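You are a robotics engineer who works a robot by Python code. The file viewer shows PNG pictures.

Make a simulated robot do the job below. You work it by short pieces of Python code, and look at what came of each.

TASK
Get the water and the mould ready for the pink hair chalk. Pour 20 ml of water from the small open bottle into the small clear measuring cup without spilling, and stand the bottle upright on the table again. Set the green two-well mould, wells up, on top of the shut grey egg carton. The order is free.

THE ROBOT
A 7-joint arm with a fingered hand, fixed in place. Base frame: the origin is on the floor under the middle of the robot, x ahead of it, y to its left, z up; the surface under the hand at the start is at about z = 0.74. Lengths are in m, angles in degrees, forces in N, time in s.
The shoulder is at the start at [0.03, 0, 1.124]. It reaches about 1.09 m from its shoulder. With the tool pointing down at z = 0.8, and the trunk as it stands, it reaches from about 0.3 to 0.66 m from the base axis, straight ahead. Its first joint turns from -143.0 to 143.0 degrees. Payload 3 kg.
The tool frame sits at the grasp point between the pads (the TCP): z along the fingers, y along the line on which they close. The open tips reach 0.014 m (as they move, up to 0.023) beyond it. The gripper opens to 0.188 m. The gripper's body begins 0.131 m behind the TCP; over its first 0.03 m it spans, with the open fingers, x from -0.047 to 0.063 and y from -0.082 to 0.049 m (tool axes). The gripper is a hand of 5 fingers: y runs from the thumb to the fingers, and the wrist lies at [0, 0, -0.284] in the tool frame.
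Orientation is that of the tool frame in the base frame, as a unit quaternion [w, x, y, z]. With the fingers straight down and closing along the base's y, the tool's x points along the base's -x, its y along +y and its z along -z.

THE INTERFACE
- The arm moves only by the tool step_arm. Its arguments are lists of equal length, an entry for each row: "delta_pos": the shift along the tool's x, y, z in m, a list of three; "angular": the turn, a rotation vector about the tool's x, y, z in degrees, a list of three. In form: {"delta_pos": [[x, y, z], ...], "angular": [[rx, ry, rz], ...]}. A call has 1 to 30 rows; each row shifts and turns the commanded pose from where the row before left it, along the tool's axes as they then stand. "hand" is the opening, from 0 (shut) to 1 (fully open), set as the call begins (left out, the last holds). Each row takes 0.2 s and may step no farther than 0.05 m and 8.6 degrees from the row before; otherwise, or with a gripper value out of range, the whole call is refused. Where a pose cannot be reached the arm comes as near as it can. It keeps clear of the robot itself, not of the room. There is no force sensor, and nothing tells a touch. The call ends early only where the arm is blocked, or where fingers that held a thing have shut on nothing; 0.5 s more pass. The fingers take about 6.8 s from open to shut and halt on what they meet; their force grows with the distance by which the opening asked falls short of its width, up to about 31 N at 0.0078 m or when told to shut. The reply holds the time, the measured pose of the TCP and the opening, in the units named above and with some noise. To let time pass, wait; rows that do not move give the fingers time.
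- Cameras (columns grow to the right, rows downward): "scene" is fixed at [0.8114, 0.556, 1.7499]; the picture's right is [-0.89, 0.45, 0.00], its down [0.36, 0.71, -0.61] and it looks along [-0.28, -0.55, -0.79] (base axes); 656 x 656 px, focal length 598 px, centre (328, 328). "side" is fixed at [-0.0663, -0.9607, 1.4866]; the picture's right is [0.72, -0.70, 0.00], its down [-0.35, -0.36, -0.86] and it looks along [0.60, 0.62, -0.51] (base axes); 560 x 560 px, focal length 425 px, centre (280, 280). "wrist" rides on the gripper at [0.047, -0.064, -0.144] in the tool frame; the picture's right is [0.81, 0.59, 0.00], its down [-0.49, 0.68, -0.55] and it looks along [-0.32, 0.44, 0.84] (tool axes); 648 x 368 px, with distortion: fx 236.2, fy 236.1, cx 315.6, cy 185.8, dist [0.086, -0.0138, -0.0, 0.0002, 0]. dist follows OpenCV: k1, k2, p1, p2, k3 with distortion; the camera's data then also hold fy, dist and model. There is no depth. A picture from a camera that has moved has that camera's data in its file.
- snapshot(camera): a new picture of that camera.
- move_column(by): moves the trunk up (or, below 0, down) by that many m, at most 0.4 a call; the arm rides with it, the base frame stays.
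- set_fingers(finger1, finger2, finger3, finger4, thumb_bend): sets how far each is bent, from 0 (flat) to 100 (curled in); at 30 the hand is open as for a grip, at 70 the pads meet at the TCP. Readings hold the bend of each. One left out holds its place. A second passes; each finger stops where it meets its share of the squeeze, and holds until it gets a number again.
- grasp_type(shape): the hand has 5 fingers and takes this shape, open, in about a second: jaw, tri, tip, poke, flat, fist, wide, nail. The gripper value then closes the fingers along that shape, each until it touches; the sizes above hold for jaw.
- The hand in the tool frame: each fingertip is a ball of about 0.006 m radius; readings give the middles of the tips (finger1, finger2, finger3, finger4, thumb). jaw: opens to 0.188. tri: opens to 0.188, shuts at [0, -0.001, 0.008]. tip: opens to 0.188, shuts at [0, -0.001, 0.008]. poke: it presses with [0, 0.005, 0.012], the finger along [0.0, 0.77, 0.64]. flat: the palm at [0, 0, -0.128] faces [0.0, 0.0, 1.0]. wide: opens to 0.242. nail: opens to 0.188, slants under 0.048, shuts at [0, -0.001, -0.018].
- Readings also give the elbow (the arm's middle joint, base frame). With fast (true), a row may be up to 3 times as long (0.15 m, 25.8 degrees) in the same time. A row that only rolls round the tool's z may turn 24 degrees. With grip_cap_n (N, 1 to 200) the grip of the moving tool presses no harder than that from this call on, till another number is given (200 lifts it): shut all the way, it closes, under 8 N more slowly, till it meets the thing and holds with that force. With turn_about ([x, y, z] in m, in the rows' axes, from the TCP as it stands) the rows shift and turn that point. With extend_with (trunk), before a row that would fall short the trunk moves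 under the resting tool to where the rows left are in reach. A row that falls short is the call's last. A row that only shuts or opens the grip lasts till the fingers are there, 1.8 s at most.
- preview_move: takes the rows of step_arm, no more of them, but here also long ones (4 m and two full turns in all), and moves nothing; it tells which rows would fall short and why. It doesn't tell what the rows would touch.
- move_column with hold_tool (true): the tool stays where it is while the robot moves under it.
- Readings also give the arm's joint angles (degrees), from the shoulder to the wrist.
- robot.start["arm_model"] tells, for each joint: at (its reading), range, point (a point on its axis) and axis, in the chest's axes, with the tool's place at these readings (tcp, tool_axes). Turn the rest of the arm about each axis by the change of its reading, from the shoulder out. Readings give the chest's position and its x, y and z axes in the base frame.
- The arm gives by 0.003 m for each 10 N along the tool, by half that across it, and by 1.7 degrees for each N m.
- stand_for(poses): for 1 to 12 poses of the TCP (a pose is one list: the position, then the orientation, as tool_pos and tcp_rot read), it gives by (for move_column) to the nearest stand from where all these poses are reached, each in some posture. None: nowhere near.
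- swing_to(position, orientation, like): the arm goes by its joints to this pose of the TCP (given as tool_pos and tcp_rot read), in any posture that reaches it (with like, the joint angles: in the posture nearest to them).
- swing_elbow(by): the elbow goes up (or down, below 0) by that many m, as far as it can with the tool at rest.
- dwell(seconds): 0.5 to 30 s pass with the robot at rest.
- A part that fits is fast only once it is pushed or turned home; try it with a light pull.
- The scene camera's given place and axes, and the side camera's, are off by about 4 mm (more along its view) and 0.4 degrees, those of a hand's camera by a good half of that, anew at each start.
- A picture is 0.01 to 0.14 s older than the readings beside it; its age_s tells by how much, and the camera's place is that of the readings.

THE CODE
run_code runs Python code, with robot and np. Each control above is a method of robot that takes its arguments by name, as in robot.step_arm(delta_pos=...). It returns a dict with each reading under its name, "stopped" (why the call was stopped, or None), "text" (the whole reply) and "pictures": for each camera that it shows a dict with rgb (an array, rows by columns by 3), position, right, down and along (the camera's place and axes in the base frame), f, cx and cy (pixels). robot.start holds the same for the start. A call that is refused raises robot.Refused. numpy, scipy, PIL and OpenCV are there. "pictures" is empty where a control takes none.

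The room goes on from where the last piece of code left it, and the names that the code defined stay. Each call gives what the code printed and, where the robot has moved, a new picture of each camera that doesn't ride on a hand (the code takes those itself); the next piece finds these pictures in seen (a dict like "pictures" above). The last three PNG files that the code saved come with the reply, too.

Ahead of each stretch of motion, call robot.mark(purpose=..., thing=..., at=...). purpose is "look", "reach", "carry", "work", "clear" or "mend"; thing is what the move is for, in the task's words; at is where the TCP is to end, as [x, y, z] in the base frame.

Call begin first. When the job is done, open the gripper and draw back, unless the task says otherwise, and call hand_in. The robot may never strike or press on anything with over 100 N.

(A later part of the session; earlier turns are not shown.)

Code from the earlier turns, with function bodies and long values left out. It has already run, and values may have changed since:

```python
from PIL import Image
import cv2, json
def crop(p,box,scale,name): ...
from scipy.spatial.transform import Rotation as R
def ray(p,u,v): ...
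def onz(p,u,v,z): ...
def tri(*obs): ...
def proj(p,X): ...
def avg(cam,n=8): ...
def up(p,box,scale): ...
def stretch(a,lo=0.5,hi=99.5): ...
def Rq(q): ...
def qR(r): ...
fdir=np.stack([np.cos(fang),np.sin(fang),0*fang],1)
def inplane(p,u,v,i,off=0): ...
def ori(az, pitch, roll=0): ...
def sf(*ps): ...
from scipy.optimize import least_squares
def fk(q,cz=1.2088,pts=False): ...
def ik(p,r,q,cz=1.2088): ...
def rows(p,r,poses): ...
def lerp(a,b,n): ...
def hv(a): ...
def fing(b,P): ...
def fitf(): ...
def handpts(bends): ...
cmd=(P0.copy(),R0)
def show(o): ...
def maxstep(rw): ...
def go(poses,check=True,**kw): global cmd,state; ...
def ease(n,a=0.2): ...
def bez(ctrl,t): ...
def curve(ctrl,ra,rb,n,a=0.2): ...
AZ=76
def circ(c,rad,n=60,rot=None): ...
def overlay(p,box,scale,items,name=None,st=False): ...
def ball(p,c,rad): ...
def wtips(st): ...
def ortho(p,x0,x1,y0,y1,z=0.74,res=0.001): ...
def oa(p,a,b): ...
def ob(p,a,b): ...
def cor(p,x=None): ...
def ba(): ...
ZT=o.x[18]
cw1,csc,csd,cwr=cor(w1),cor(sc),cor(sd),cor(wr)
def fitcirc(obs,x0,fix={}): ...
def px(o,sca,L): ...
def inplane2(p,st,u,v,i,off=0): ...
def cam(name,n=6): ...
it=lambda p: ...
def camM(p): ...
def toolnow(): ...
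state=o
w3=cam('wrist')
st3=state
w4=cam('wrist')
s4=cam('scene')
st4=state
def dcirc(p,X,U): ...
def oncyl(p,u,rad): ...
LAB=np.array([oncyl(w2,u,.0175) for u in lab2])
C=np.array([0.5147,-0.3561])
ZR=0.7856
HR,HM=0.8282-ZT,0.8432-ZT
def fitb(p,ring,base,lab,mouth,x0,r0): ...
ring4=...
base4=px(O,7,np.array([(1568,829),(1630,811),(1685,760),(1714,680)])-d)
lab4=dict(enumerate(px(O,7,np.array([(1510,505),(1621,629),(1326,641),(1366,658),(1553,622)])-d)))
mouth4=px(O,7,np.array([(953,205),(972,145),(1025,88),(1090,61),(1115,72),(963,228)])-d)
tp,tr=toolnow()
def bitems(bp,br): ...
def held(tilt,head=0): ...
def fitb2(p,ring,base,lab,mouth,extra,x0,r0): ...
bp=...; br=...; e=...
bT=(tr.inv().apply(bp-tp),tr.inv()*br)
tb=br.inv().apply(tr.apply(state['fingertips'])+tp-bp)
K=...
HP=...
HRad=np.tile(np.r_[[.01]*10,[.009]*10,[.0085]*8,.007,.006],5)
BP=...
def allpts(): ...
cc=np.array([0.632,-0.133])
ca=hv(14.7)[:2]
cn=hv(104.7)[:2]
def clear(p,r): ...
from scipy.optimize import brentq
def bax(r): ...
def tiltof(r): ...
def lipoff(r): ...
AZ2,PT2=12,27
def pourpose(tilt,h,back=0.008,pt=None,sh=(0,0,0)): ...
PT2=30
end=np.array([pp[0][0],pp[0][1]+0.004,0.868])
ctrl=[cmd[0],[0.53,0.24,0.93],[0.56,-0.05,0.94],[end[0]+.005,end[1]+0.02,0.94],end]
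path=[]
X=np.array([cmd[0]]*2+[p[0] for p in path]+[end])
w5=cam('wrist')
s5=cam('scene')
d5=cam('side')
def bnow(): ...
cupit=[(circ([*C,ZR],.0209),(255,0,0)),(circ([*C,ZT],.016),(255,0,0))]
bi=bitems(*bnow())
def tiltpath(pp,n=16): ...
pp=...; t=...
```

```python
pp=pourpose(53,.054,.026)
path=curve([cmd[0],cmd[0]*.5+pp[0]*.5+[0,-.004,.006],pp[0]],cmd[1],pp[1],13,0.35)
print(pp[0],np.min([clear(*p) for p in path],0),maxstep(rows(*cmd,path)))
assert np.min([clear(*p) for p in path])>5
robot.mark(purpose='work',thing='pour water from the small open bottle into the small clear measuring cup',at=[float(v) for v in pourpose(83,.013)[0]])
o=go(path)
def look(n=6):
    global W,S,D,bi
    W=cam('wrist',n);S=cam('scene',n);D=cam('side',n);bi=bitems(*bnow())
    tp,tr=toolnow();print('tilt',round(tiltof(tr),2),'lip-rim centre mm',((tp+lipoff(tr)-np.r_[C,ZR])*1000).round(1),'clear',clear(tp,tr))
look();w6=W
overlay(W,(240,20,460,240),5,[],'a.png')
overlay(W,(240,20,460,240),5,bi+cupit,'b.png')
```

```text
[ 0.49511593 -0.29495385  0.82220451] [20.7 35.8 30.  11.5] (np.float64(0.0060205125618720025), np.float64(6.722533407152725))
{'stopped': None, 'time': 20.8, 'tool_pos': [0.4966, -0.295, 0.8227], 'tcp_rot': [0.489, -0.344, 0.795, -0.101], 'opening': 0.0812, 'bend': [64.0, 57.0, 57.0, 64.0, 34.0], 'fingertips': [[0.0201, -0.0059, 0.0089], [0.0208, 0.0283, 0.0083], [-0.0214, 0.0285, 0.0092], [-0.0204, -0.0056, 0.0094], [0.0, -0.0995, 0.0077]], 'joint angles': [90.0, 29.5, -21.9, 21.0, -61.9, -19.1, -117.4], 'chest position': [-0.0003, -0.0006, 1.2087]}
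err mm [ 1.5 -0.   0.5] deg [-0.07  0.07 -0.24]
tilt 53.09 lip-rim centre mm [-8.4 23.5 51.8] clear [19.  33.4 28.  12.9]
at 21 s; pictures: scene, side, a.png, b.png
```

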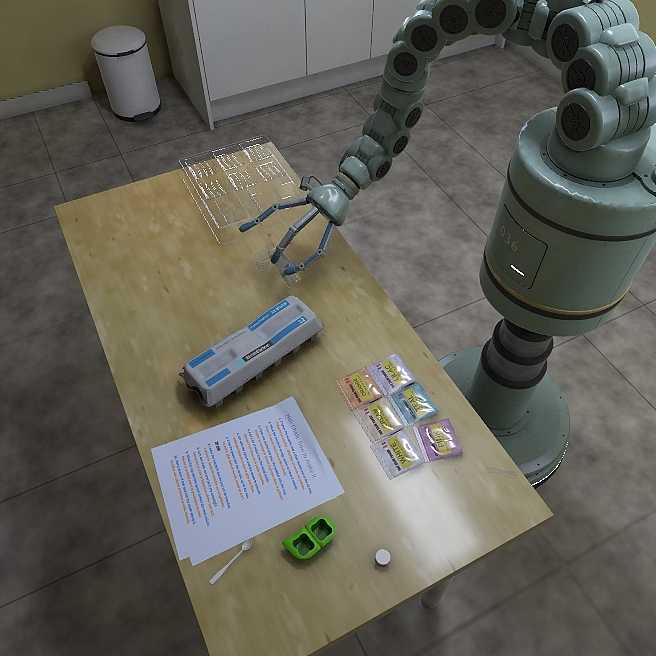

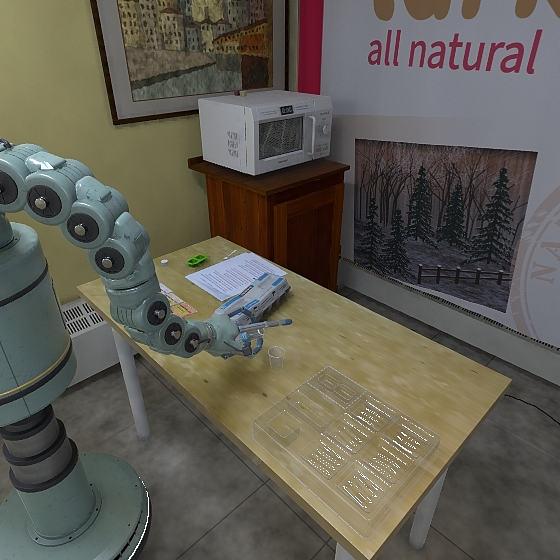

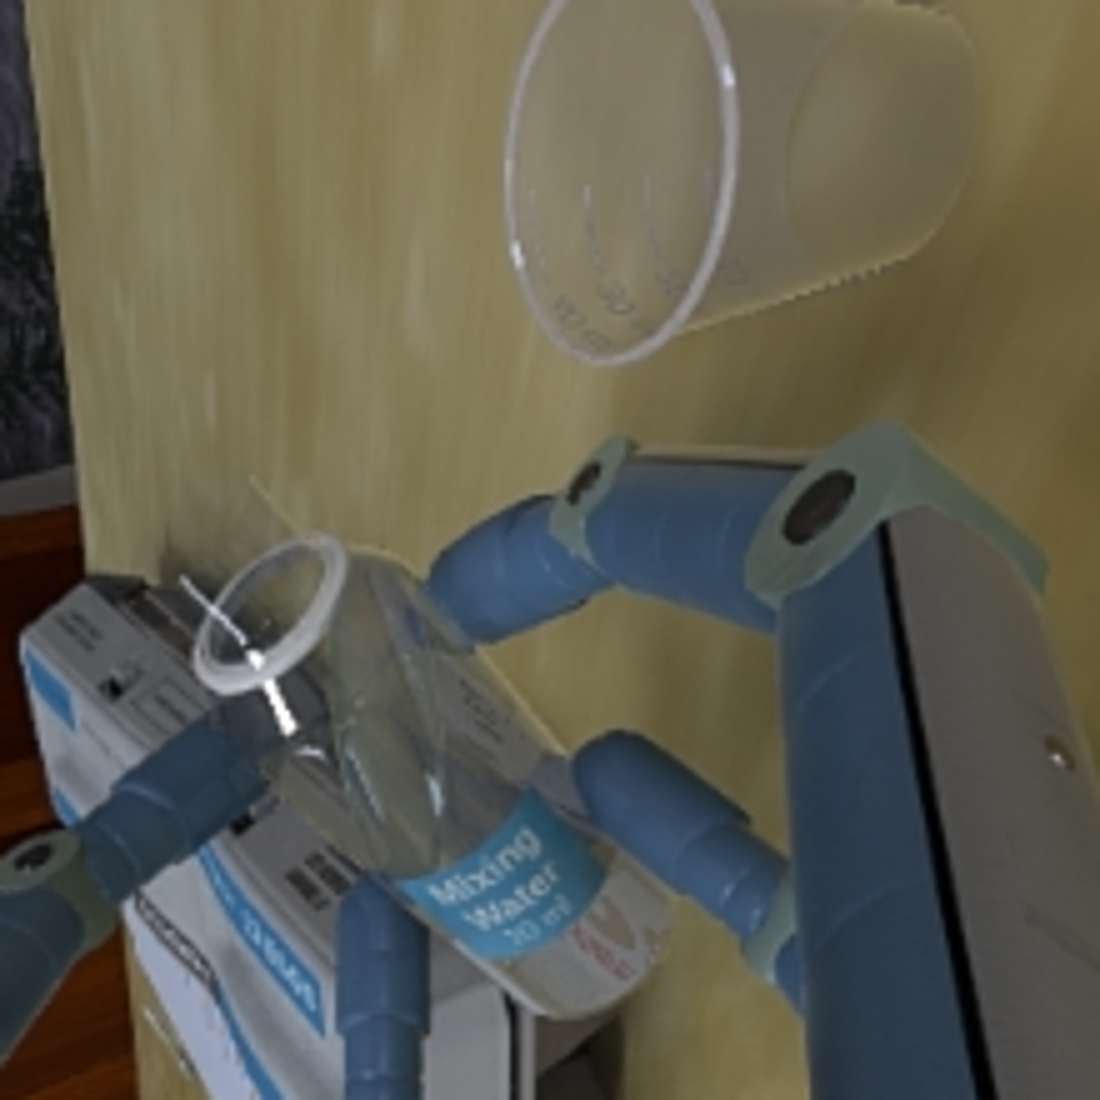

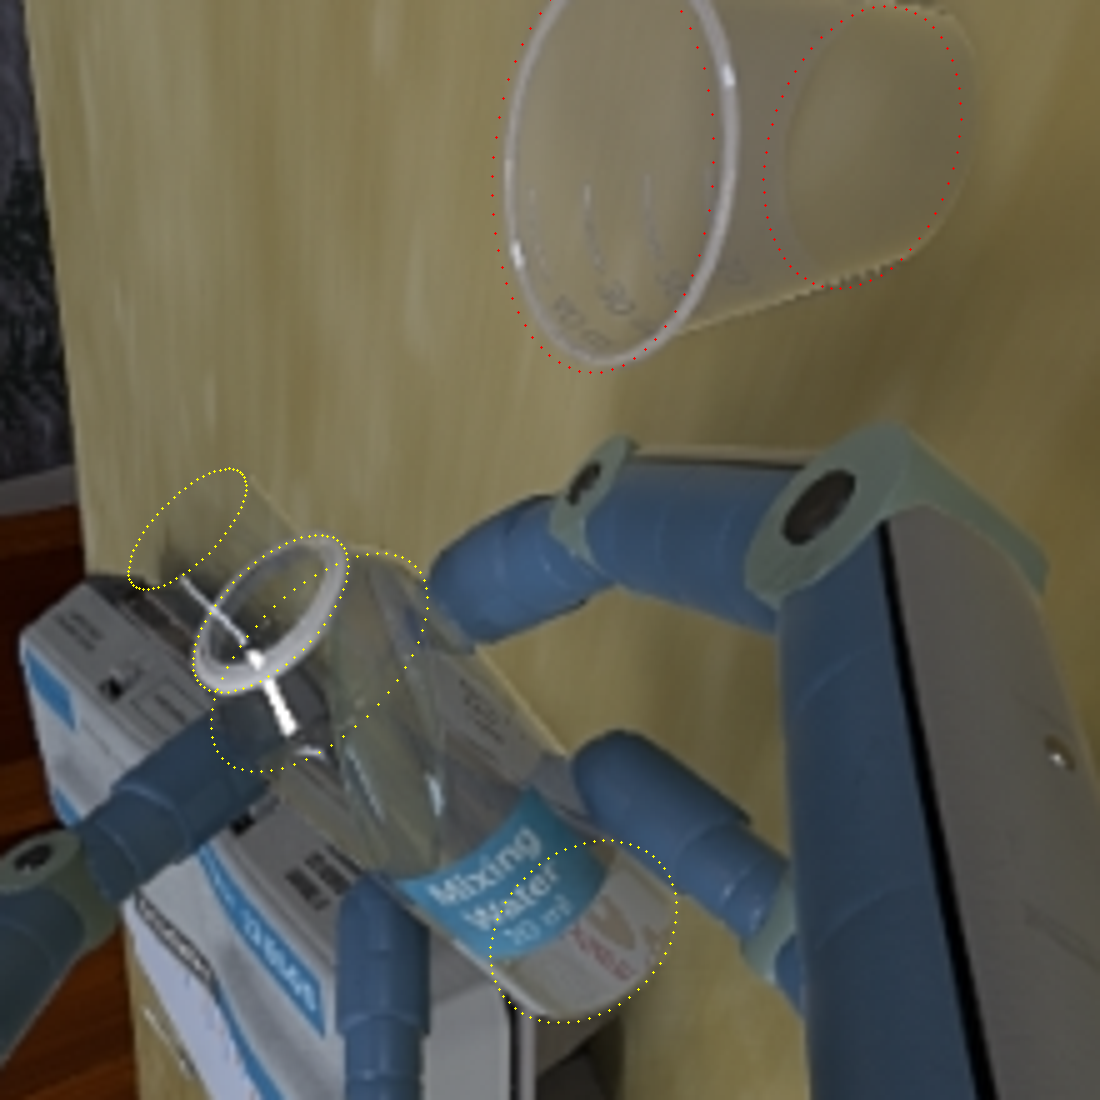

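```python
def virt(p,target,size=(900,900),mmpx=0.08):
    d=np.array(target)-p['position'];L=np.linalg.norm(d);d/=L;rt=np.cross(d,[0,0,1]);rt/=np.linalg.norm(rt);dn=np.cross(d,rt)
    f=L/(mmpx/1000);q=dict(position=p['position'],right=rt,down=dn,along=d,f=f,cx=size[0]/2,cy=size[1]/2)
    u,v=np.meshgrid(np.arange(size[0])+.5,np.arange(size[1])+.5)
    X=p['position']+d+((u.ravel()-q['cx'])/f)[:,None]*rt+((v.ravel()-q['cy'])/f)[:,None]*dn
    uv=proj(p,X).astype(np.float32)-.5
    q['rgb']=cv2.remap(p['rgb'],uv[:,0].reshape(u.shape),uv[:,1].reshape(u.shape),cv2.INTER_CUBIC);return q
w6=cam('wrist',16)
v6=virt(w6,[*C,ZT+.021]);Image.fromarray(stretch(v6['rgb'],1,99.5)).save('a.png')
Image.fromarray(np.hstack([overlay(D,(235,305,305,380),11,bi+cupit),overlay(S,(245,225,315,300),11,bi+cupit)])).save('b.png')
```

```text
at 21 s; pictures: a.png, b.png
```

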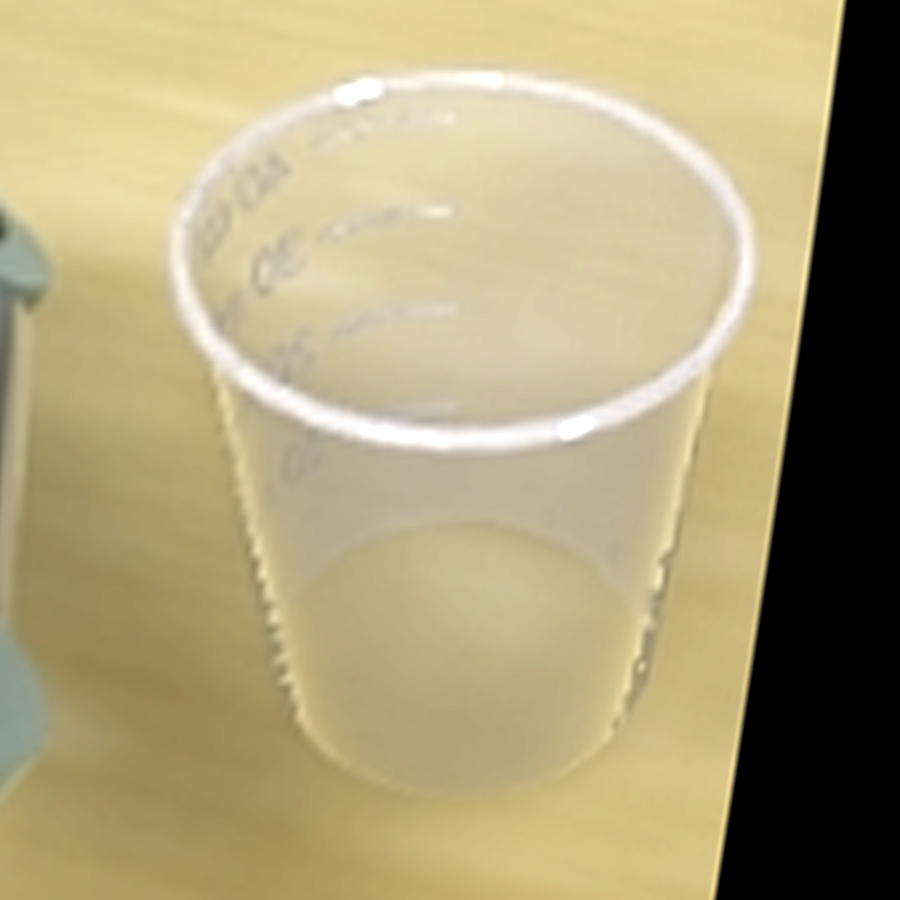

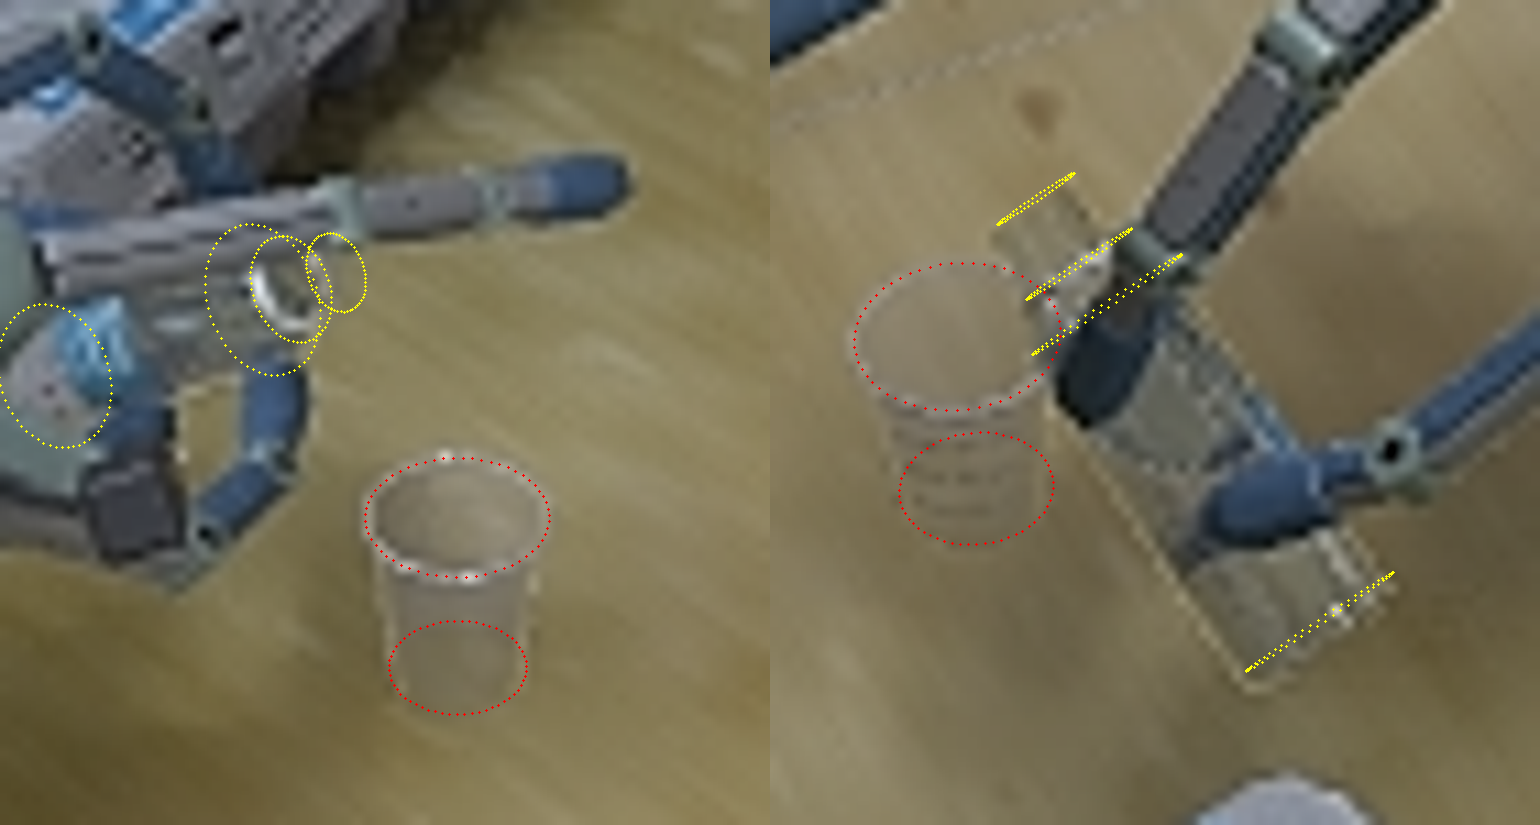

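```python
rim6=np.array([(179,255),(222,165),(358,93),(470,78),(620,112),(715,185),(745,260),(712,350),(577,428),(460,441),(330,420),(220,360)],float)
f=fitcirc([(v6,rim6)],[*C,ZR,.0209],{3:.0209});print(f)
c6=f[0][:3]
def onwall(p,u,c,far=True):
    o,d=ray(p,*u);ts=np.linspace(.08,.25,6000);X=o+ts[:,None]*d;h=X[:,2]-(c[2]-.045)
    g=np.linalg.norm(X[:,:2]-c[:2],axis=1)-(.0152+h/.045*(.0202-.0152));i=np.where(g<0)[0];return round(h[i[-1 if far else 0]]*1000,1)
print('marks',[onwall(v6,(445,y),c6) for y in(120,211,309,405,521)],onwall(v6,(460,796),c6,False))
from scipy.interpolate import PchipInterpolator as PI
TT=[53,62,68,73,77,84,90];hh=PI(TT,[.054,.037,.026,.018,.015,.013,.012]);bb=PI(TT,[.026,.019,.013,.009,.008,.008,.008])
def PPo(t):return pourpose(t,float(hh(t)),float(bb(t)))
path=[PPo(53+20*u) for u in ease(12,.4)]
print(np.min([clear(*p) for p in path],0),[clear(*PPo(t)) for t in(77,80,84)]);assert np.min([clear(*p) for p in path])>5
o=go(path);tilt=73
def look2():
    global V
    look(8);V=virt(W,[C[0],C[1]+.012,ZT+.04],(1000,1000),0.1);Image.fromarray(stretch(V['rgb'],3,99.5)).save('a.png')
    Image.fromarray(np.hstack([overlay(D,(240,315,310,390),11,bi[2:]),overlay(S,(230,220,300,295),11,bi[2:])])).save('b.png')
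look2()
```

```text
(array([ 0.5155, -0.3567,  0.7823,  0.0209]), 1.62)
marks [np.float64(41.9), np.float64(33.3), np.float64(23.5), np.float64(13.2), np.float64(-0.1)] -1.9
[ 7.   7.  23.8  9.2] [array([ 8. ,  5.9, 24. , 17.4]), array([ 9.2,  6.4, 24.2, 17.6]), array([10.5,  6.7, 25.1, 18.2])]
{'stopped': None, 'time': 23.5, 'tool_pos': [0.51, -0.3047, 0.8005], 'tcp_rot': [0.5, -0.178, 0.847, 0.001], 'opening': 0.0812, 'bend': [64.0, 57.0, 57.0, 64.0, 34.0], 'fingertips': [[0.0201, -0.0059, 0.0089], [0.0208, 0.0283, 0.0083], [-0.0214, 0.0285, 0.0092], [-0.0204, -0.0056, 0.0094], [0.0, -0.0995, 0.0077]], 'joint angles': [85.3, 31.5, -16.8, 19.1, -69.3, -17.9, -92.1], 'chest position': [-0.0001, -0.0007, 1.2087]}
err mm [1.  0.9 0.2] deg [ 0.1  -0.01 -0.07]
tilt 73.06 lip-rim centre mm [ 0.4  8.3 18.4] clear [ 5.8  6.8 24.8 17.4]
at 24 s; pictures: scene, side, a.png, b.png
```

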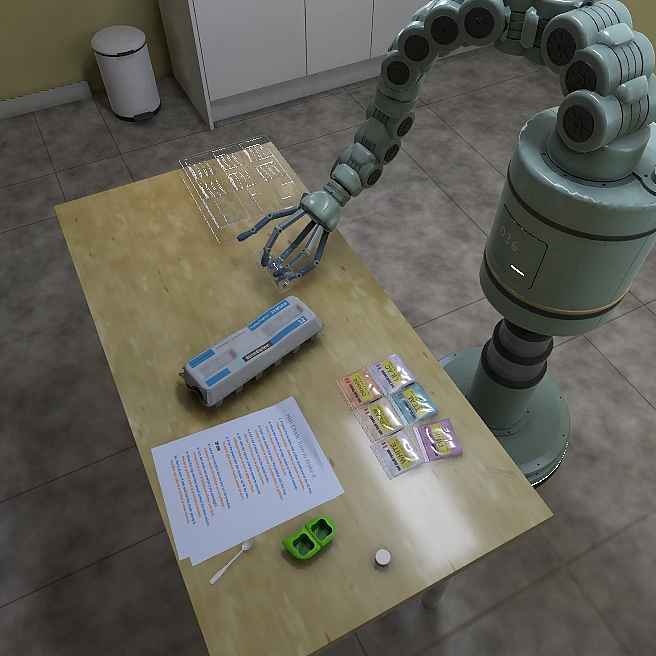

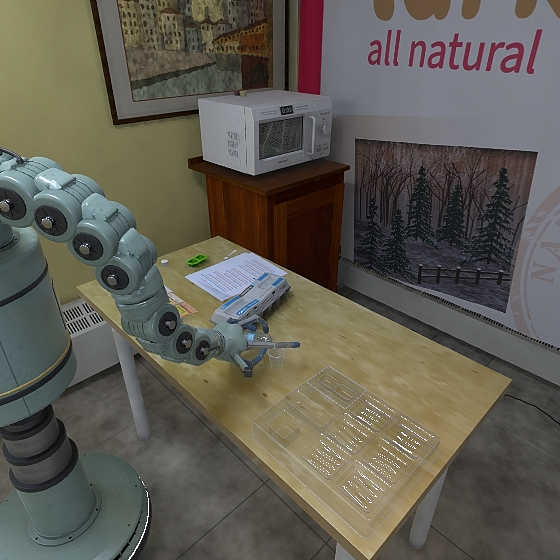

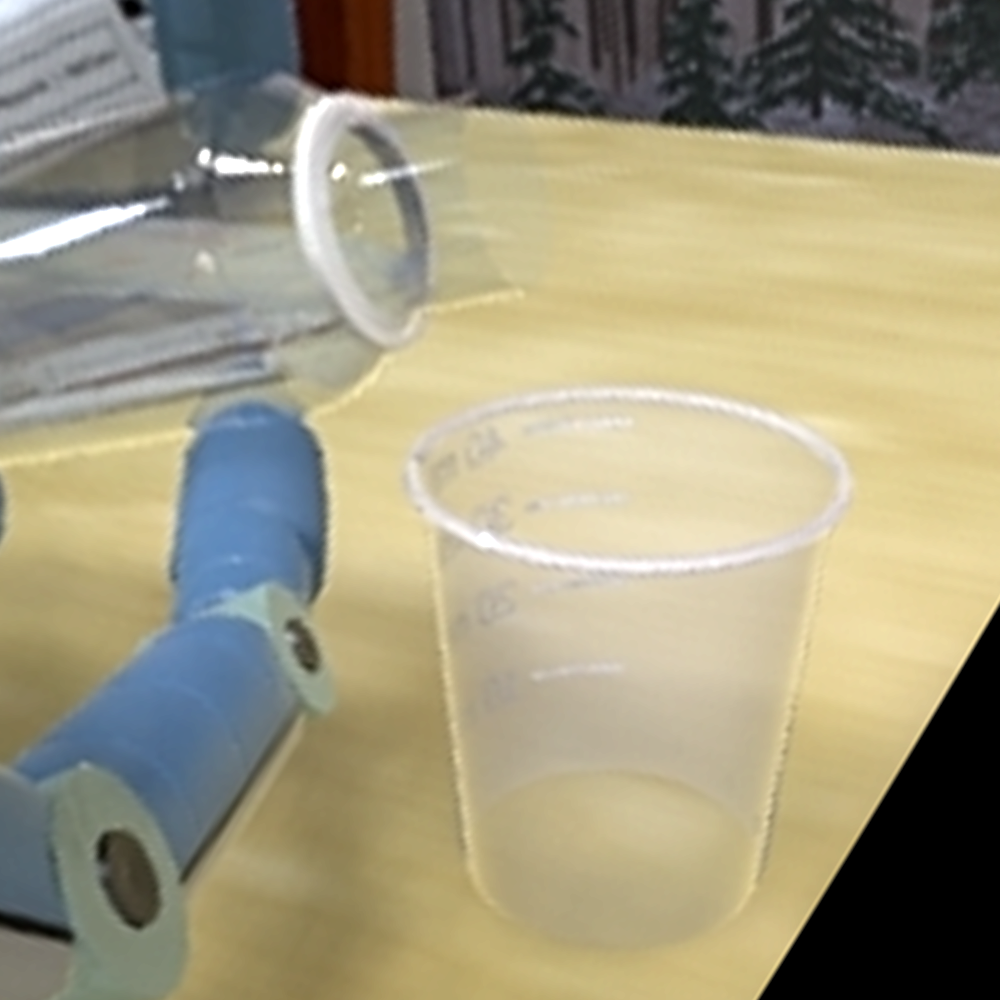

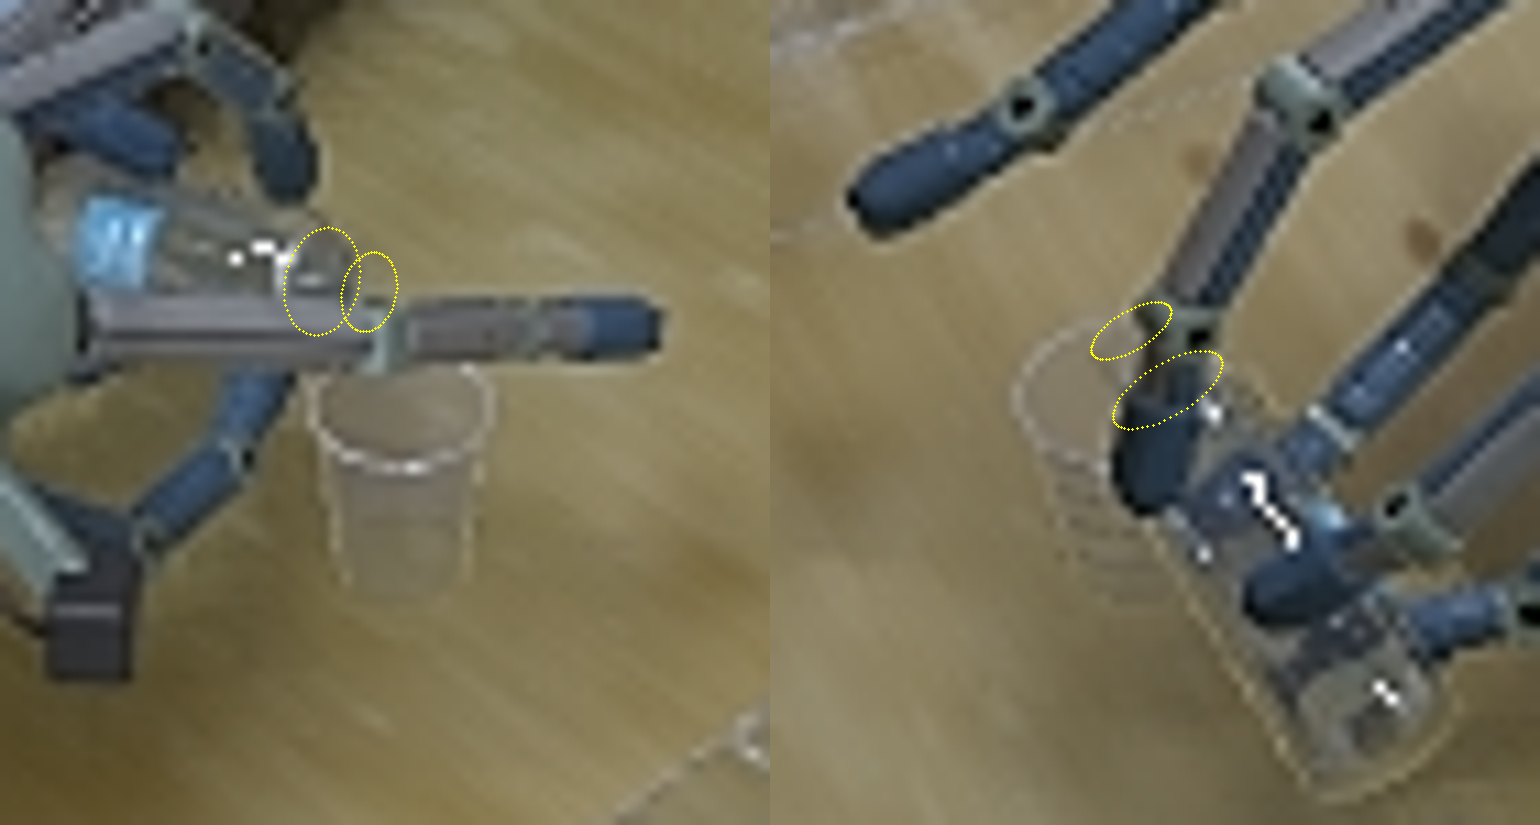

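```python
bb=PI(TT,[.026,.019,.013,.009,.0065,.006,.006])
path=[PPo(73+7*u) for u in ease(16,.25)]
print(np.min([clear(*p) for p in path],0))
o=go(path);tilt=80
fl=[cam('wrist',1) for i in range(3)]
look2()
Image.fromarray(np.hstack([stretch(virt(w,[C[0],C[1]+.006,ZT+.036],(500,700),0.14)['rgb'],3,99.5) for w in fl])).save('c.png')
```

```text
[ 6.5  4.6 24.  16.4]
{'stopped': None, 'time': 27.6, 'tool_pos': [0.5133, -0.3074, 0.8014], 'tcp_rot': [0.499, -0.118, 0.858, 0.035], 'opening': 0.0812, 'bend': [64.0, 57.0, 57.0, 64.0, 34.0], 'fingertips': [[0.0201, -0.0059, 0.0089], [0.0208, 0.0283, 0.0083], [-0.0214, 0.0285, 0.0092], [-0.0204, -0.0056, 0.0094], [0.0, -0.0995, 0.0077]], 'joint angles': [83.4, 31.4, -15.7, 19.1, -69.6, -18.0, -83.8], 'chest position': [-0.0001, -0.0007, 1.2087]}
err mm [ 0.8  0.6 -0. ] deg [-0.11 -0.04 -0.09]
tilt 79.98 lip-rim centre mm [ 1.1  6.3 13.5] clear [ 7.1  4.6 23.7 19.6]
at 33 s; pictures: scene, side, a.png, b.png, c.png
```

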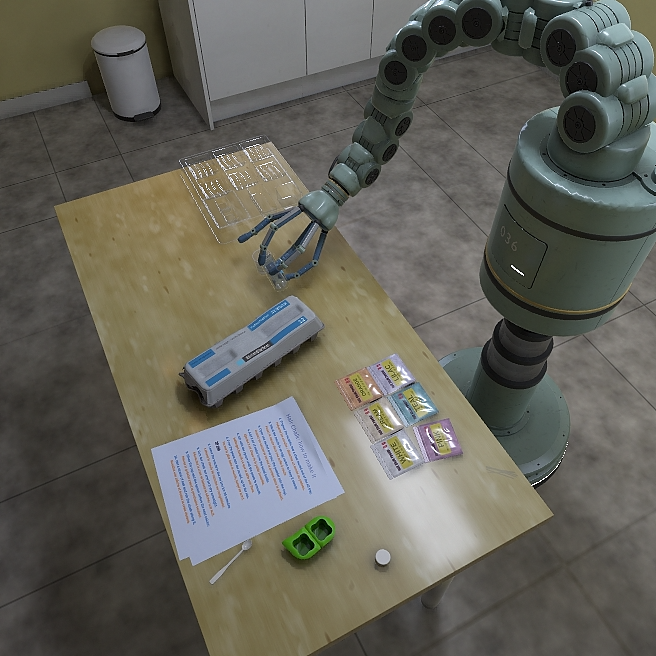

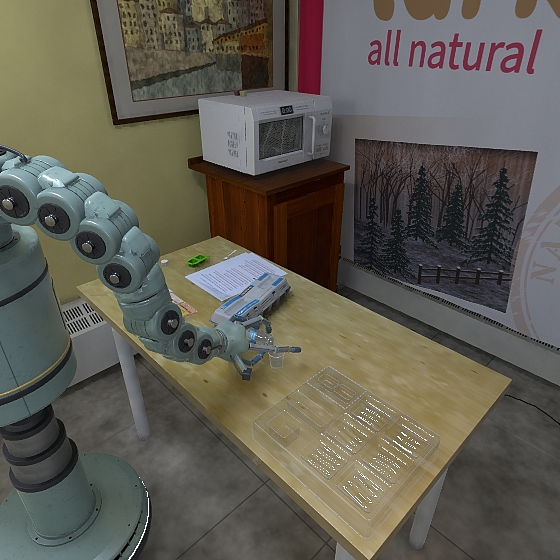

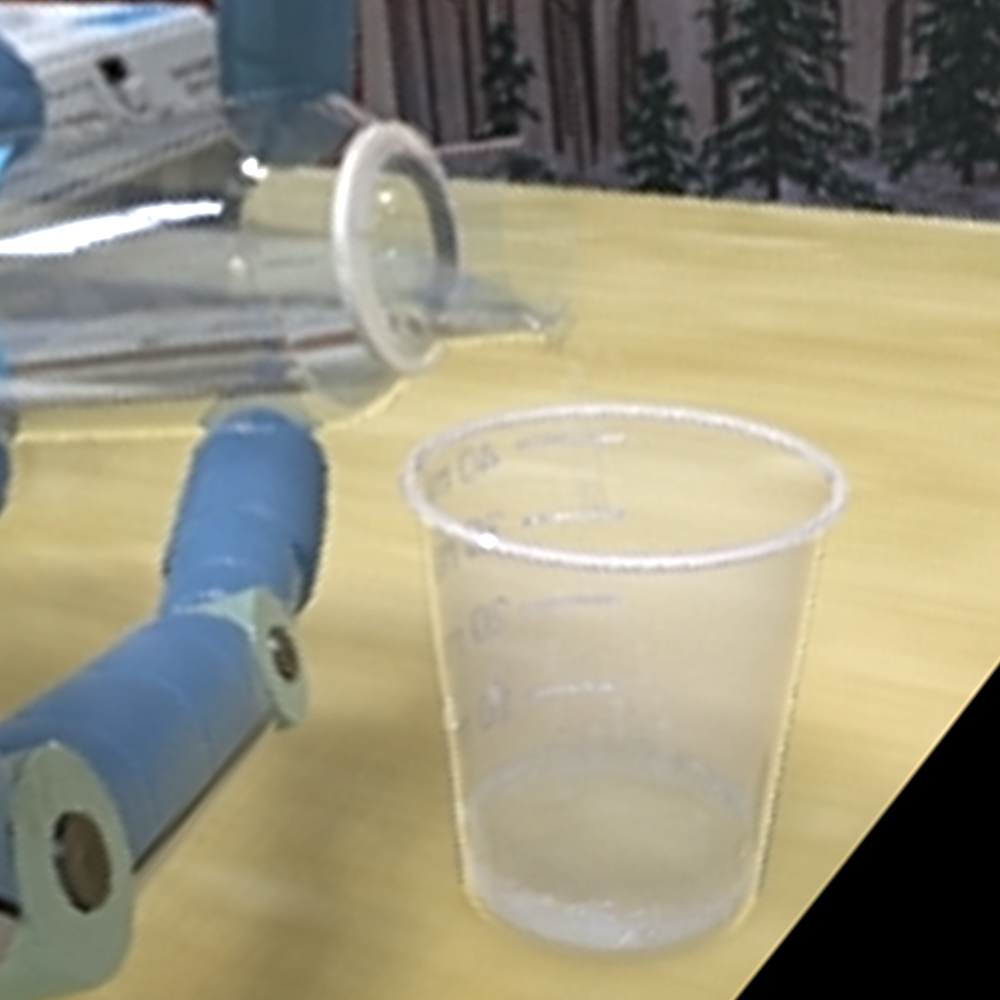

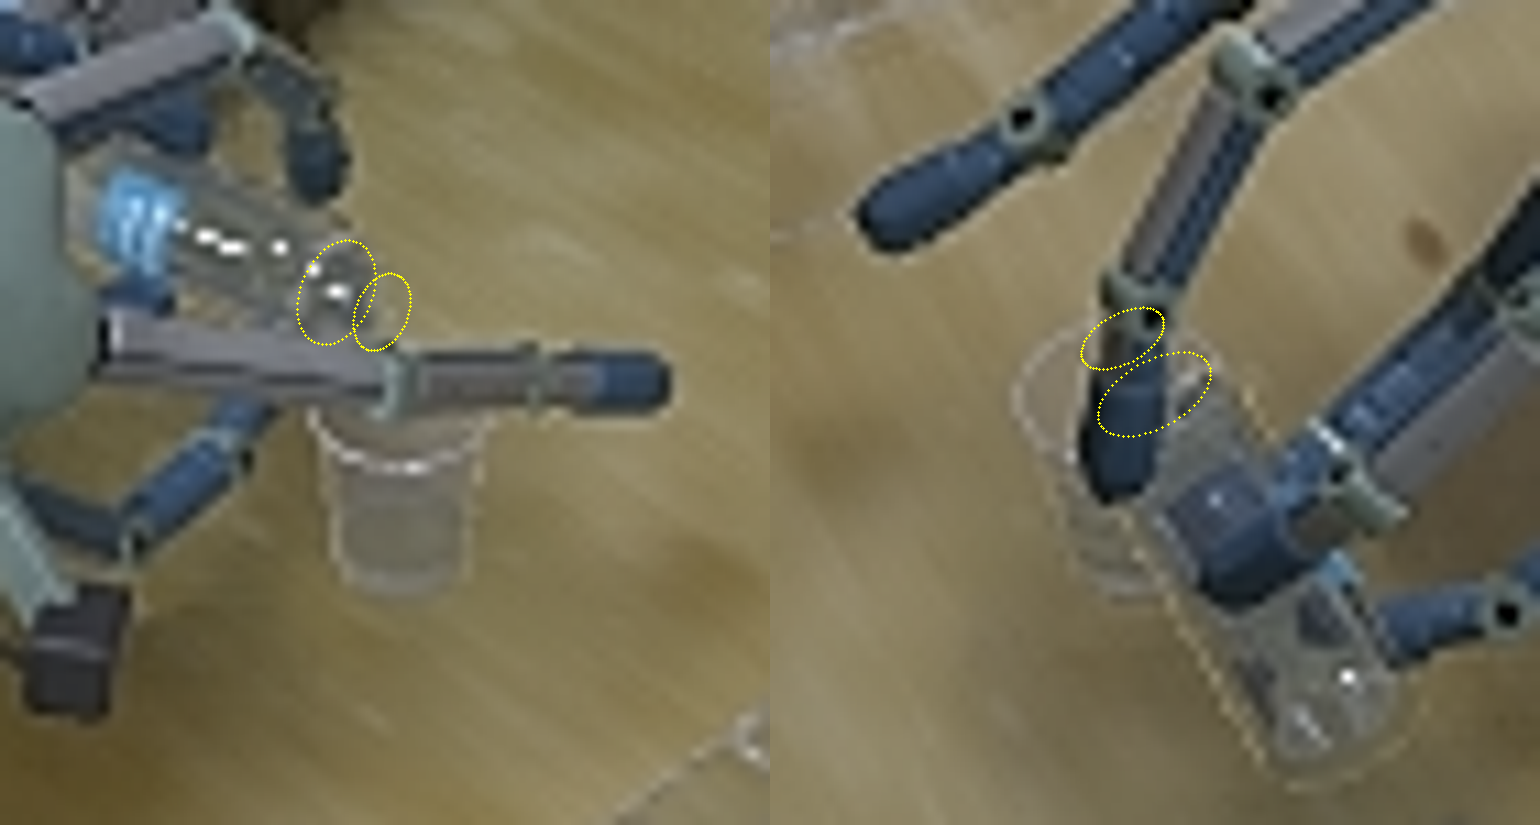

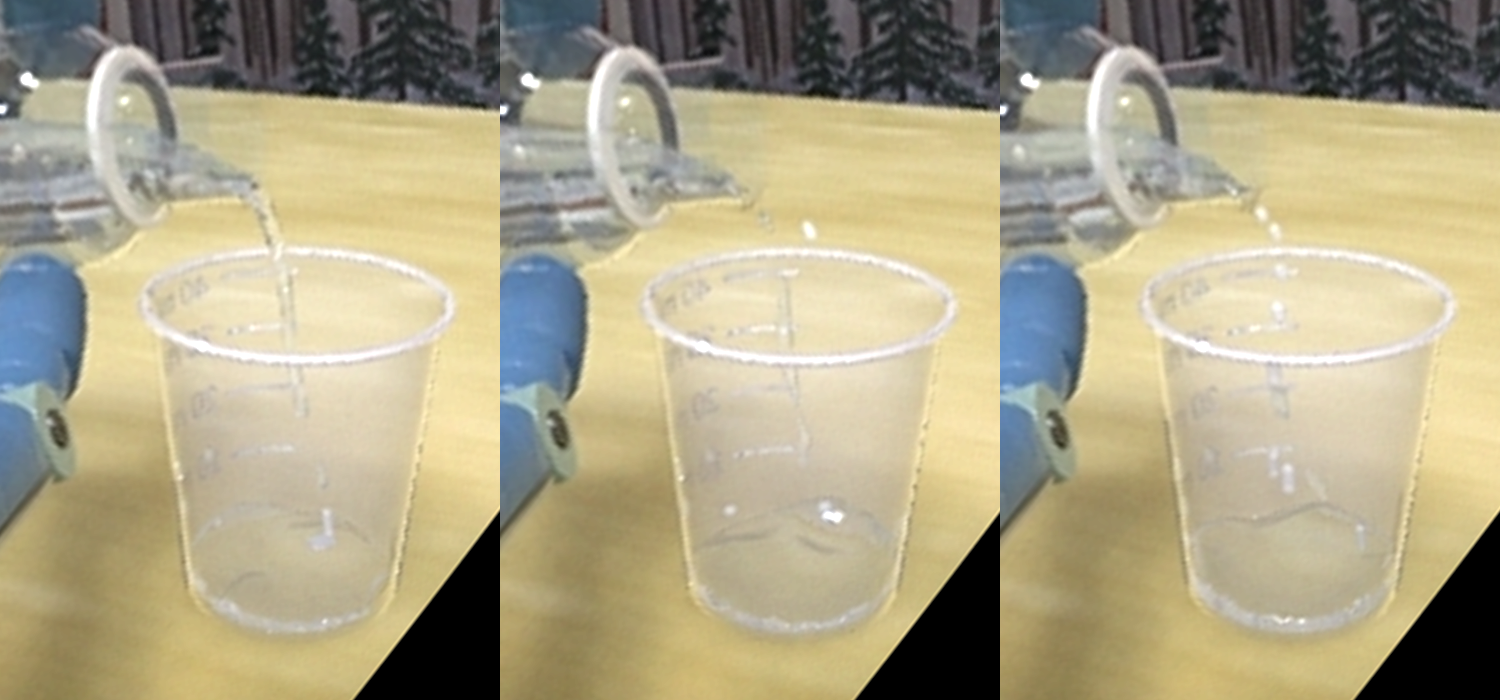

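```python
MH=PI([0,10,20,30,40],[.0005,.0132,.0235,.0333,.0419])
def lev(w,name=None,marks=(),dc=(0,0,0)):
    v=virt(w,[C[0],C[1]+.002,ZT+.032],(700,1000),0.08);im=v['rgb'].astype(float)
    im=np.clip((im-40)/(150-40)*255,0,255).astype(np.uint8).copy()
    for m in marks:
        h=float(MH(m))
        for u in proj(v,circ(np.r_[C,ZR-.045+h]+dc,.0152+h/.045*.005,40)):cv2.circle(im,(int(u[0]),int(u[1])),1,(255,0,0),-1)
    if name:Image.fromarray(im).save(name)
    return im,v
w=cam('wrist',1);im,v=lev(w,'a.png');print(v['rgb'][300:].mean((0,1)),v['rgb'].max())
```

```text
[118.609      111.63990408  90.63051633] 238
at 36 s; pictures: a.png
```

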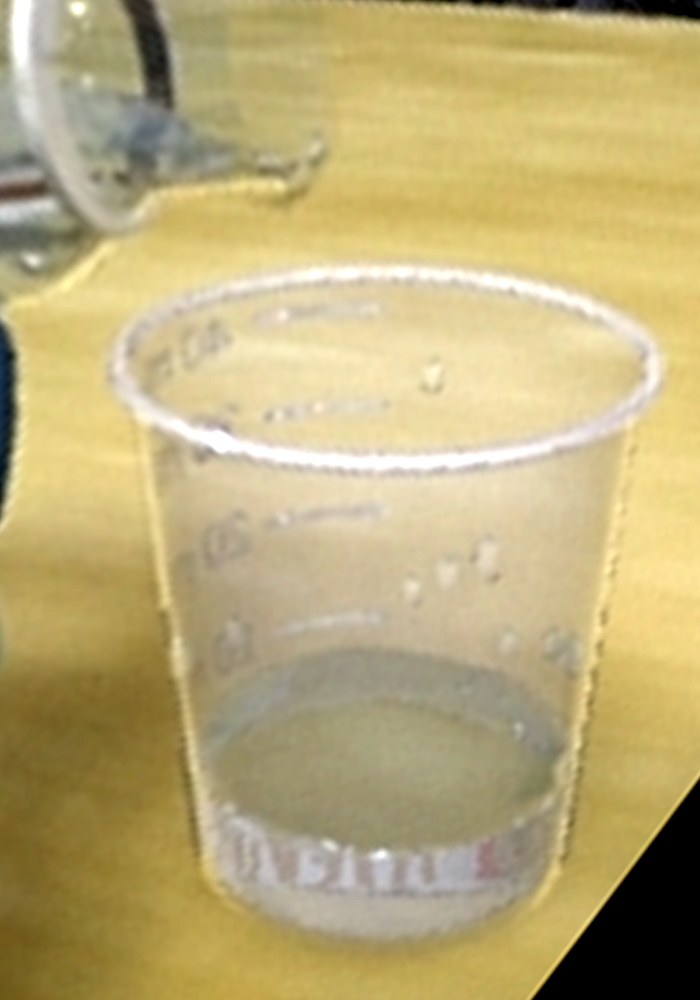

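```python
w80=w
path=[PPo(80+3.5*u) for u in ease(12,.25)]
o=go(path);tilt=83.5
f1=cam('wrist',1)
o=robot.dwell(seconds=3)
f2=cam('wrist',1)
Image.fromarray(np.hstack([lev(f1)[0],lev(f2)[0]])).save('a.png')
```

```text
{'stopped': None, 'time': 39.8, 'tool_pos': [0.5143, -0.3071, 0.8038], 'tcp_rot': [0.497, -0.087, 0.862, 0.053], 'opening': 0.0812, 'bend': [64.0, 57.0, 57.0, 64.0, 34.0], 'fingertips': [[0.0201, -0.0059, 0.0089], [0.0208, 0.0283, 0.0083], [-0.0214, 0.0285, 0.0092], [-0.0204, -0.0056, 0.0094], [0.0, -0.0995, 0.0077]], 'joint angles': [82.4, 31.2, -15.2, 19.3, -69.3, -18.1, -80.0], 'chest position': [-0.0002, -0.0006, 1.2087]}
err mm [0.2 1.2 0.7] deg [-0.1   0.02 -0.09]
at 43 s; pictures: scene, side, a.png
```

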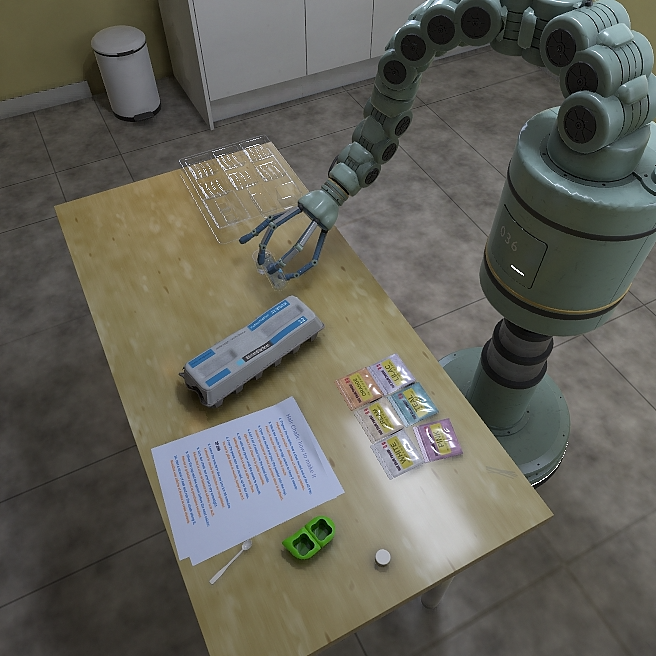

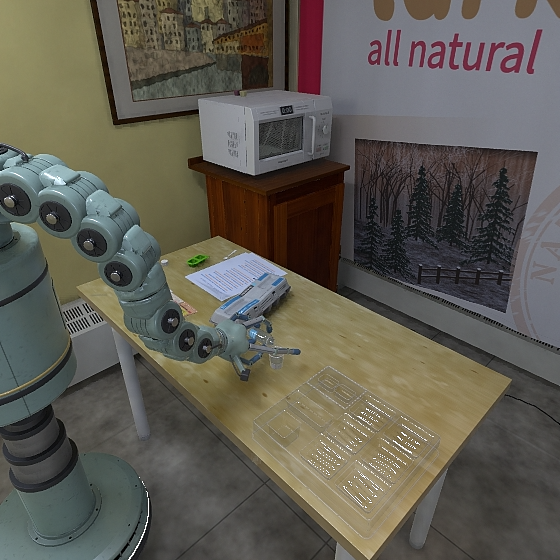

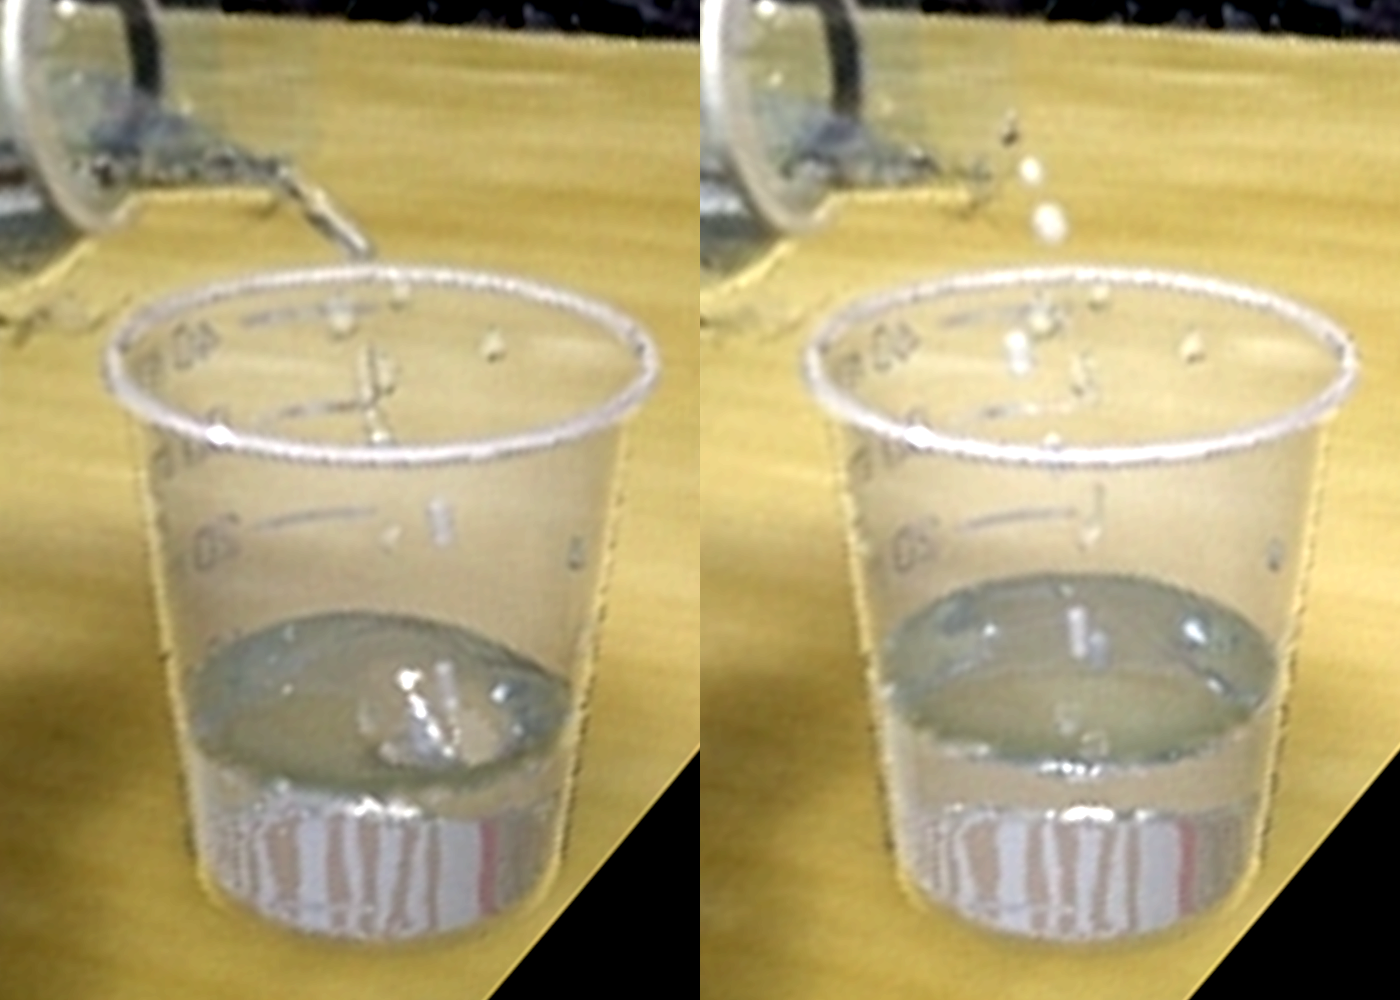

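```python
w=cam('wrist',2);im,v=lev(w,'a.png')
def wide(w):
    v=virt(w,[C[0],C[1]+.02,ZT+.03],(900,800),0.13);return np.clip((v['rgb'].astype(float)-30)/120*255,0,255).astype(np.uint8)
Image.fromarray(np.hstack([wide(w80),wide(w)])).save('b.png')
Image.fromarray(np.hstack([up(seen['side'],(240,315,320,390),10),up(seen['scene'],(220,225,300,300),10)])).save('c.png')
print(onz(v,60,320,ZT))
```

```text
[ 0.63140192 -0.26583638  0.74072636]
at 45 s; pictures: a.png, b.png, c.png
```

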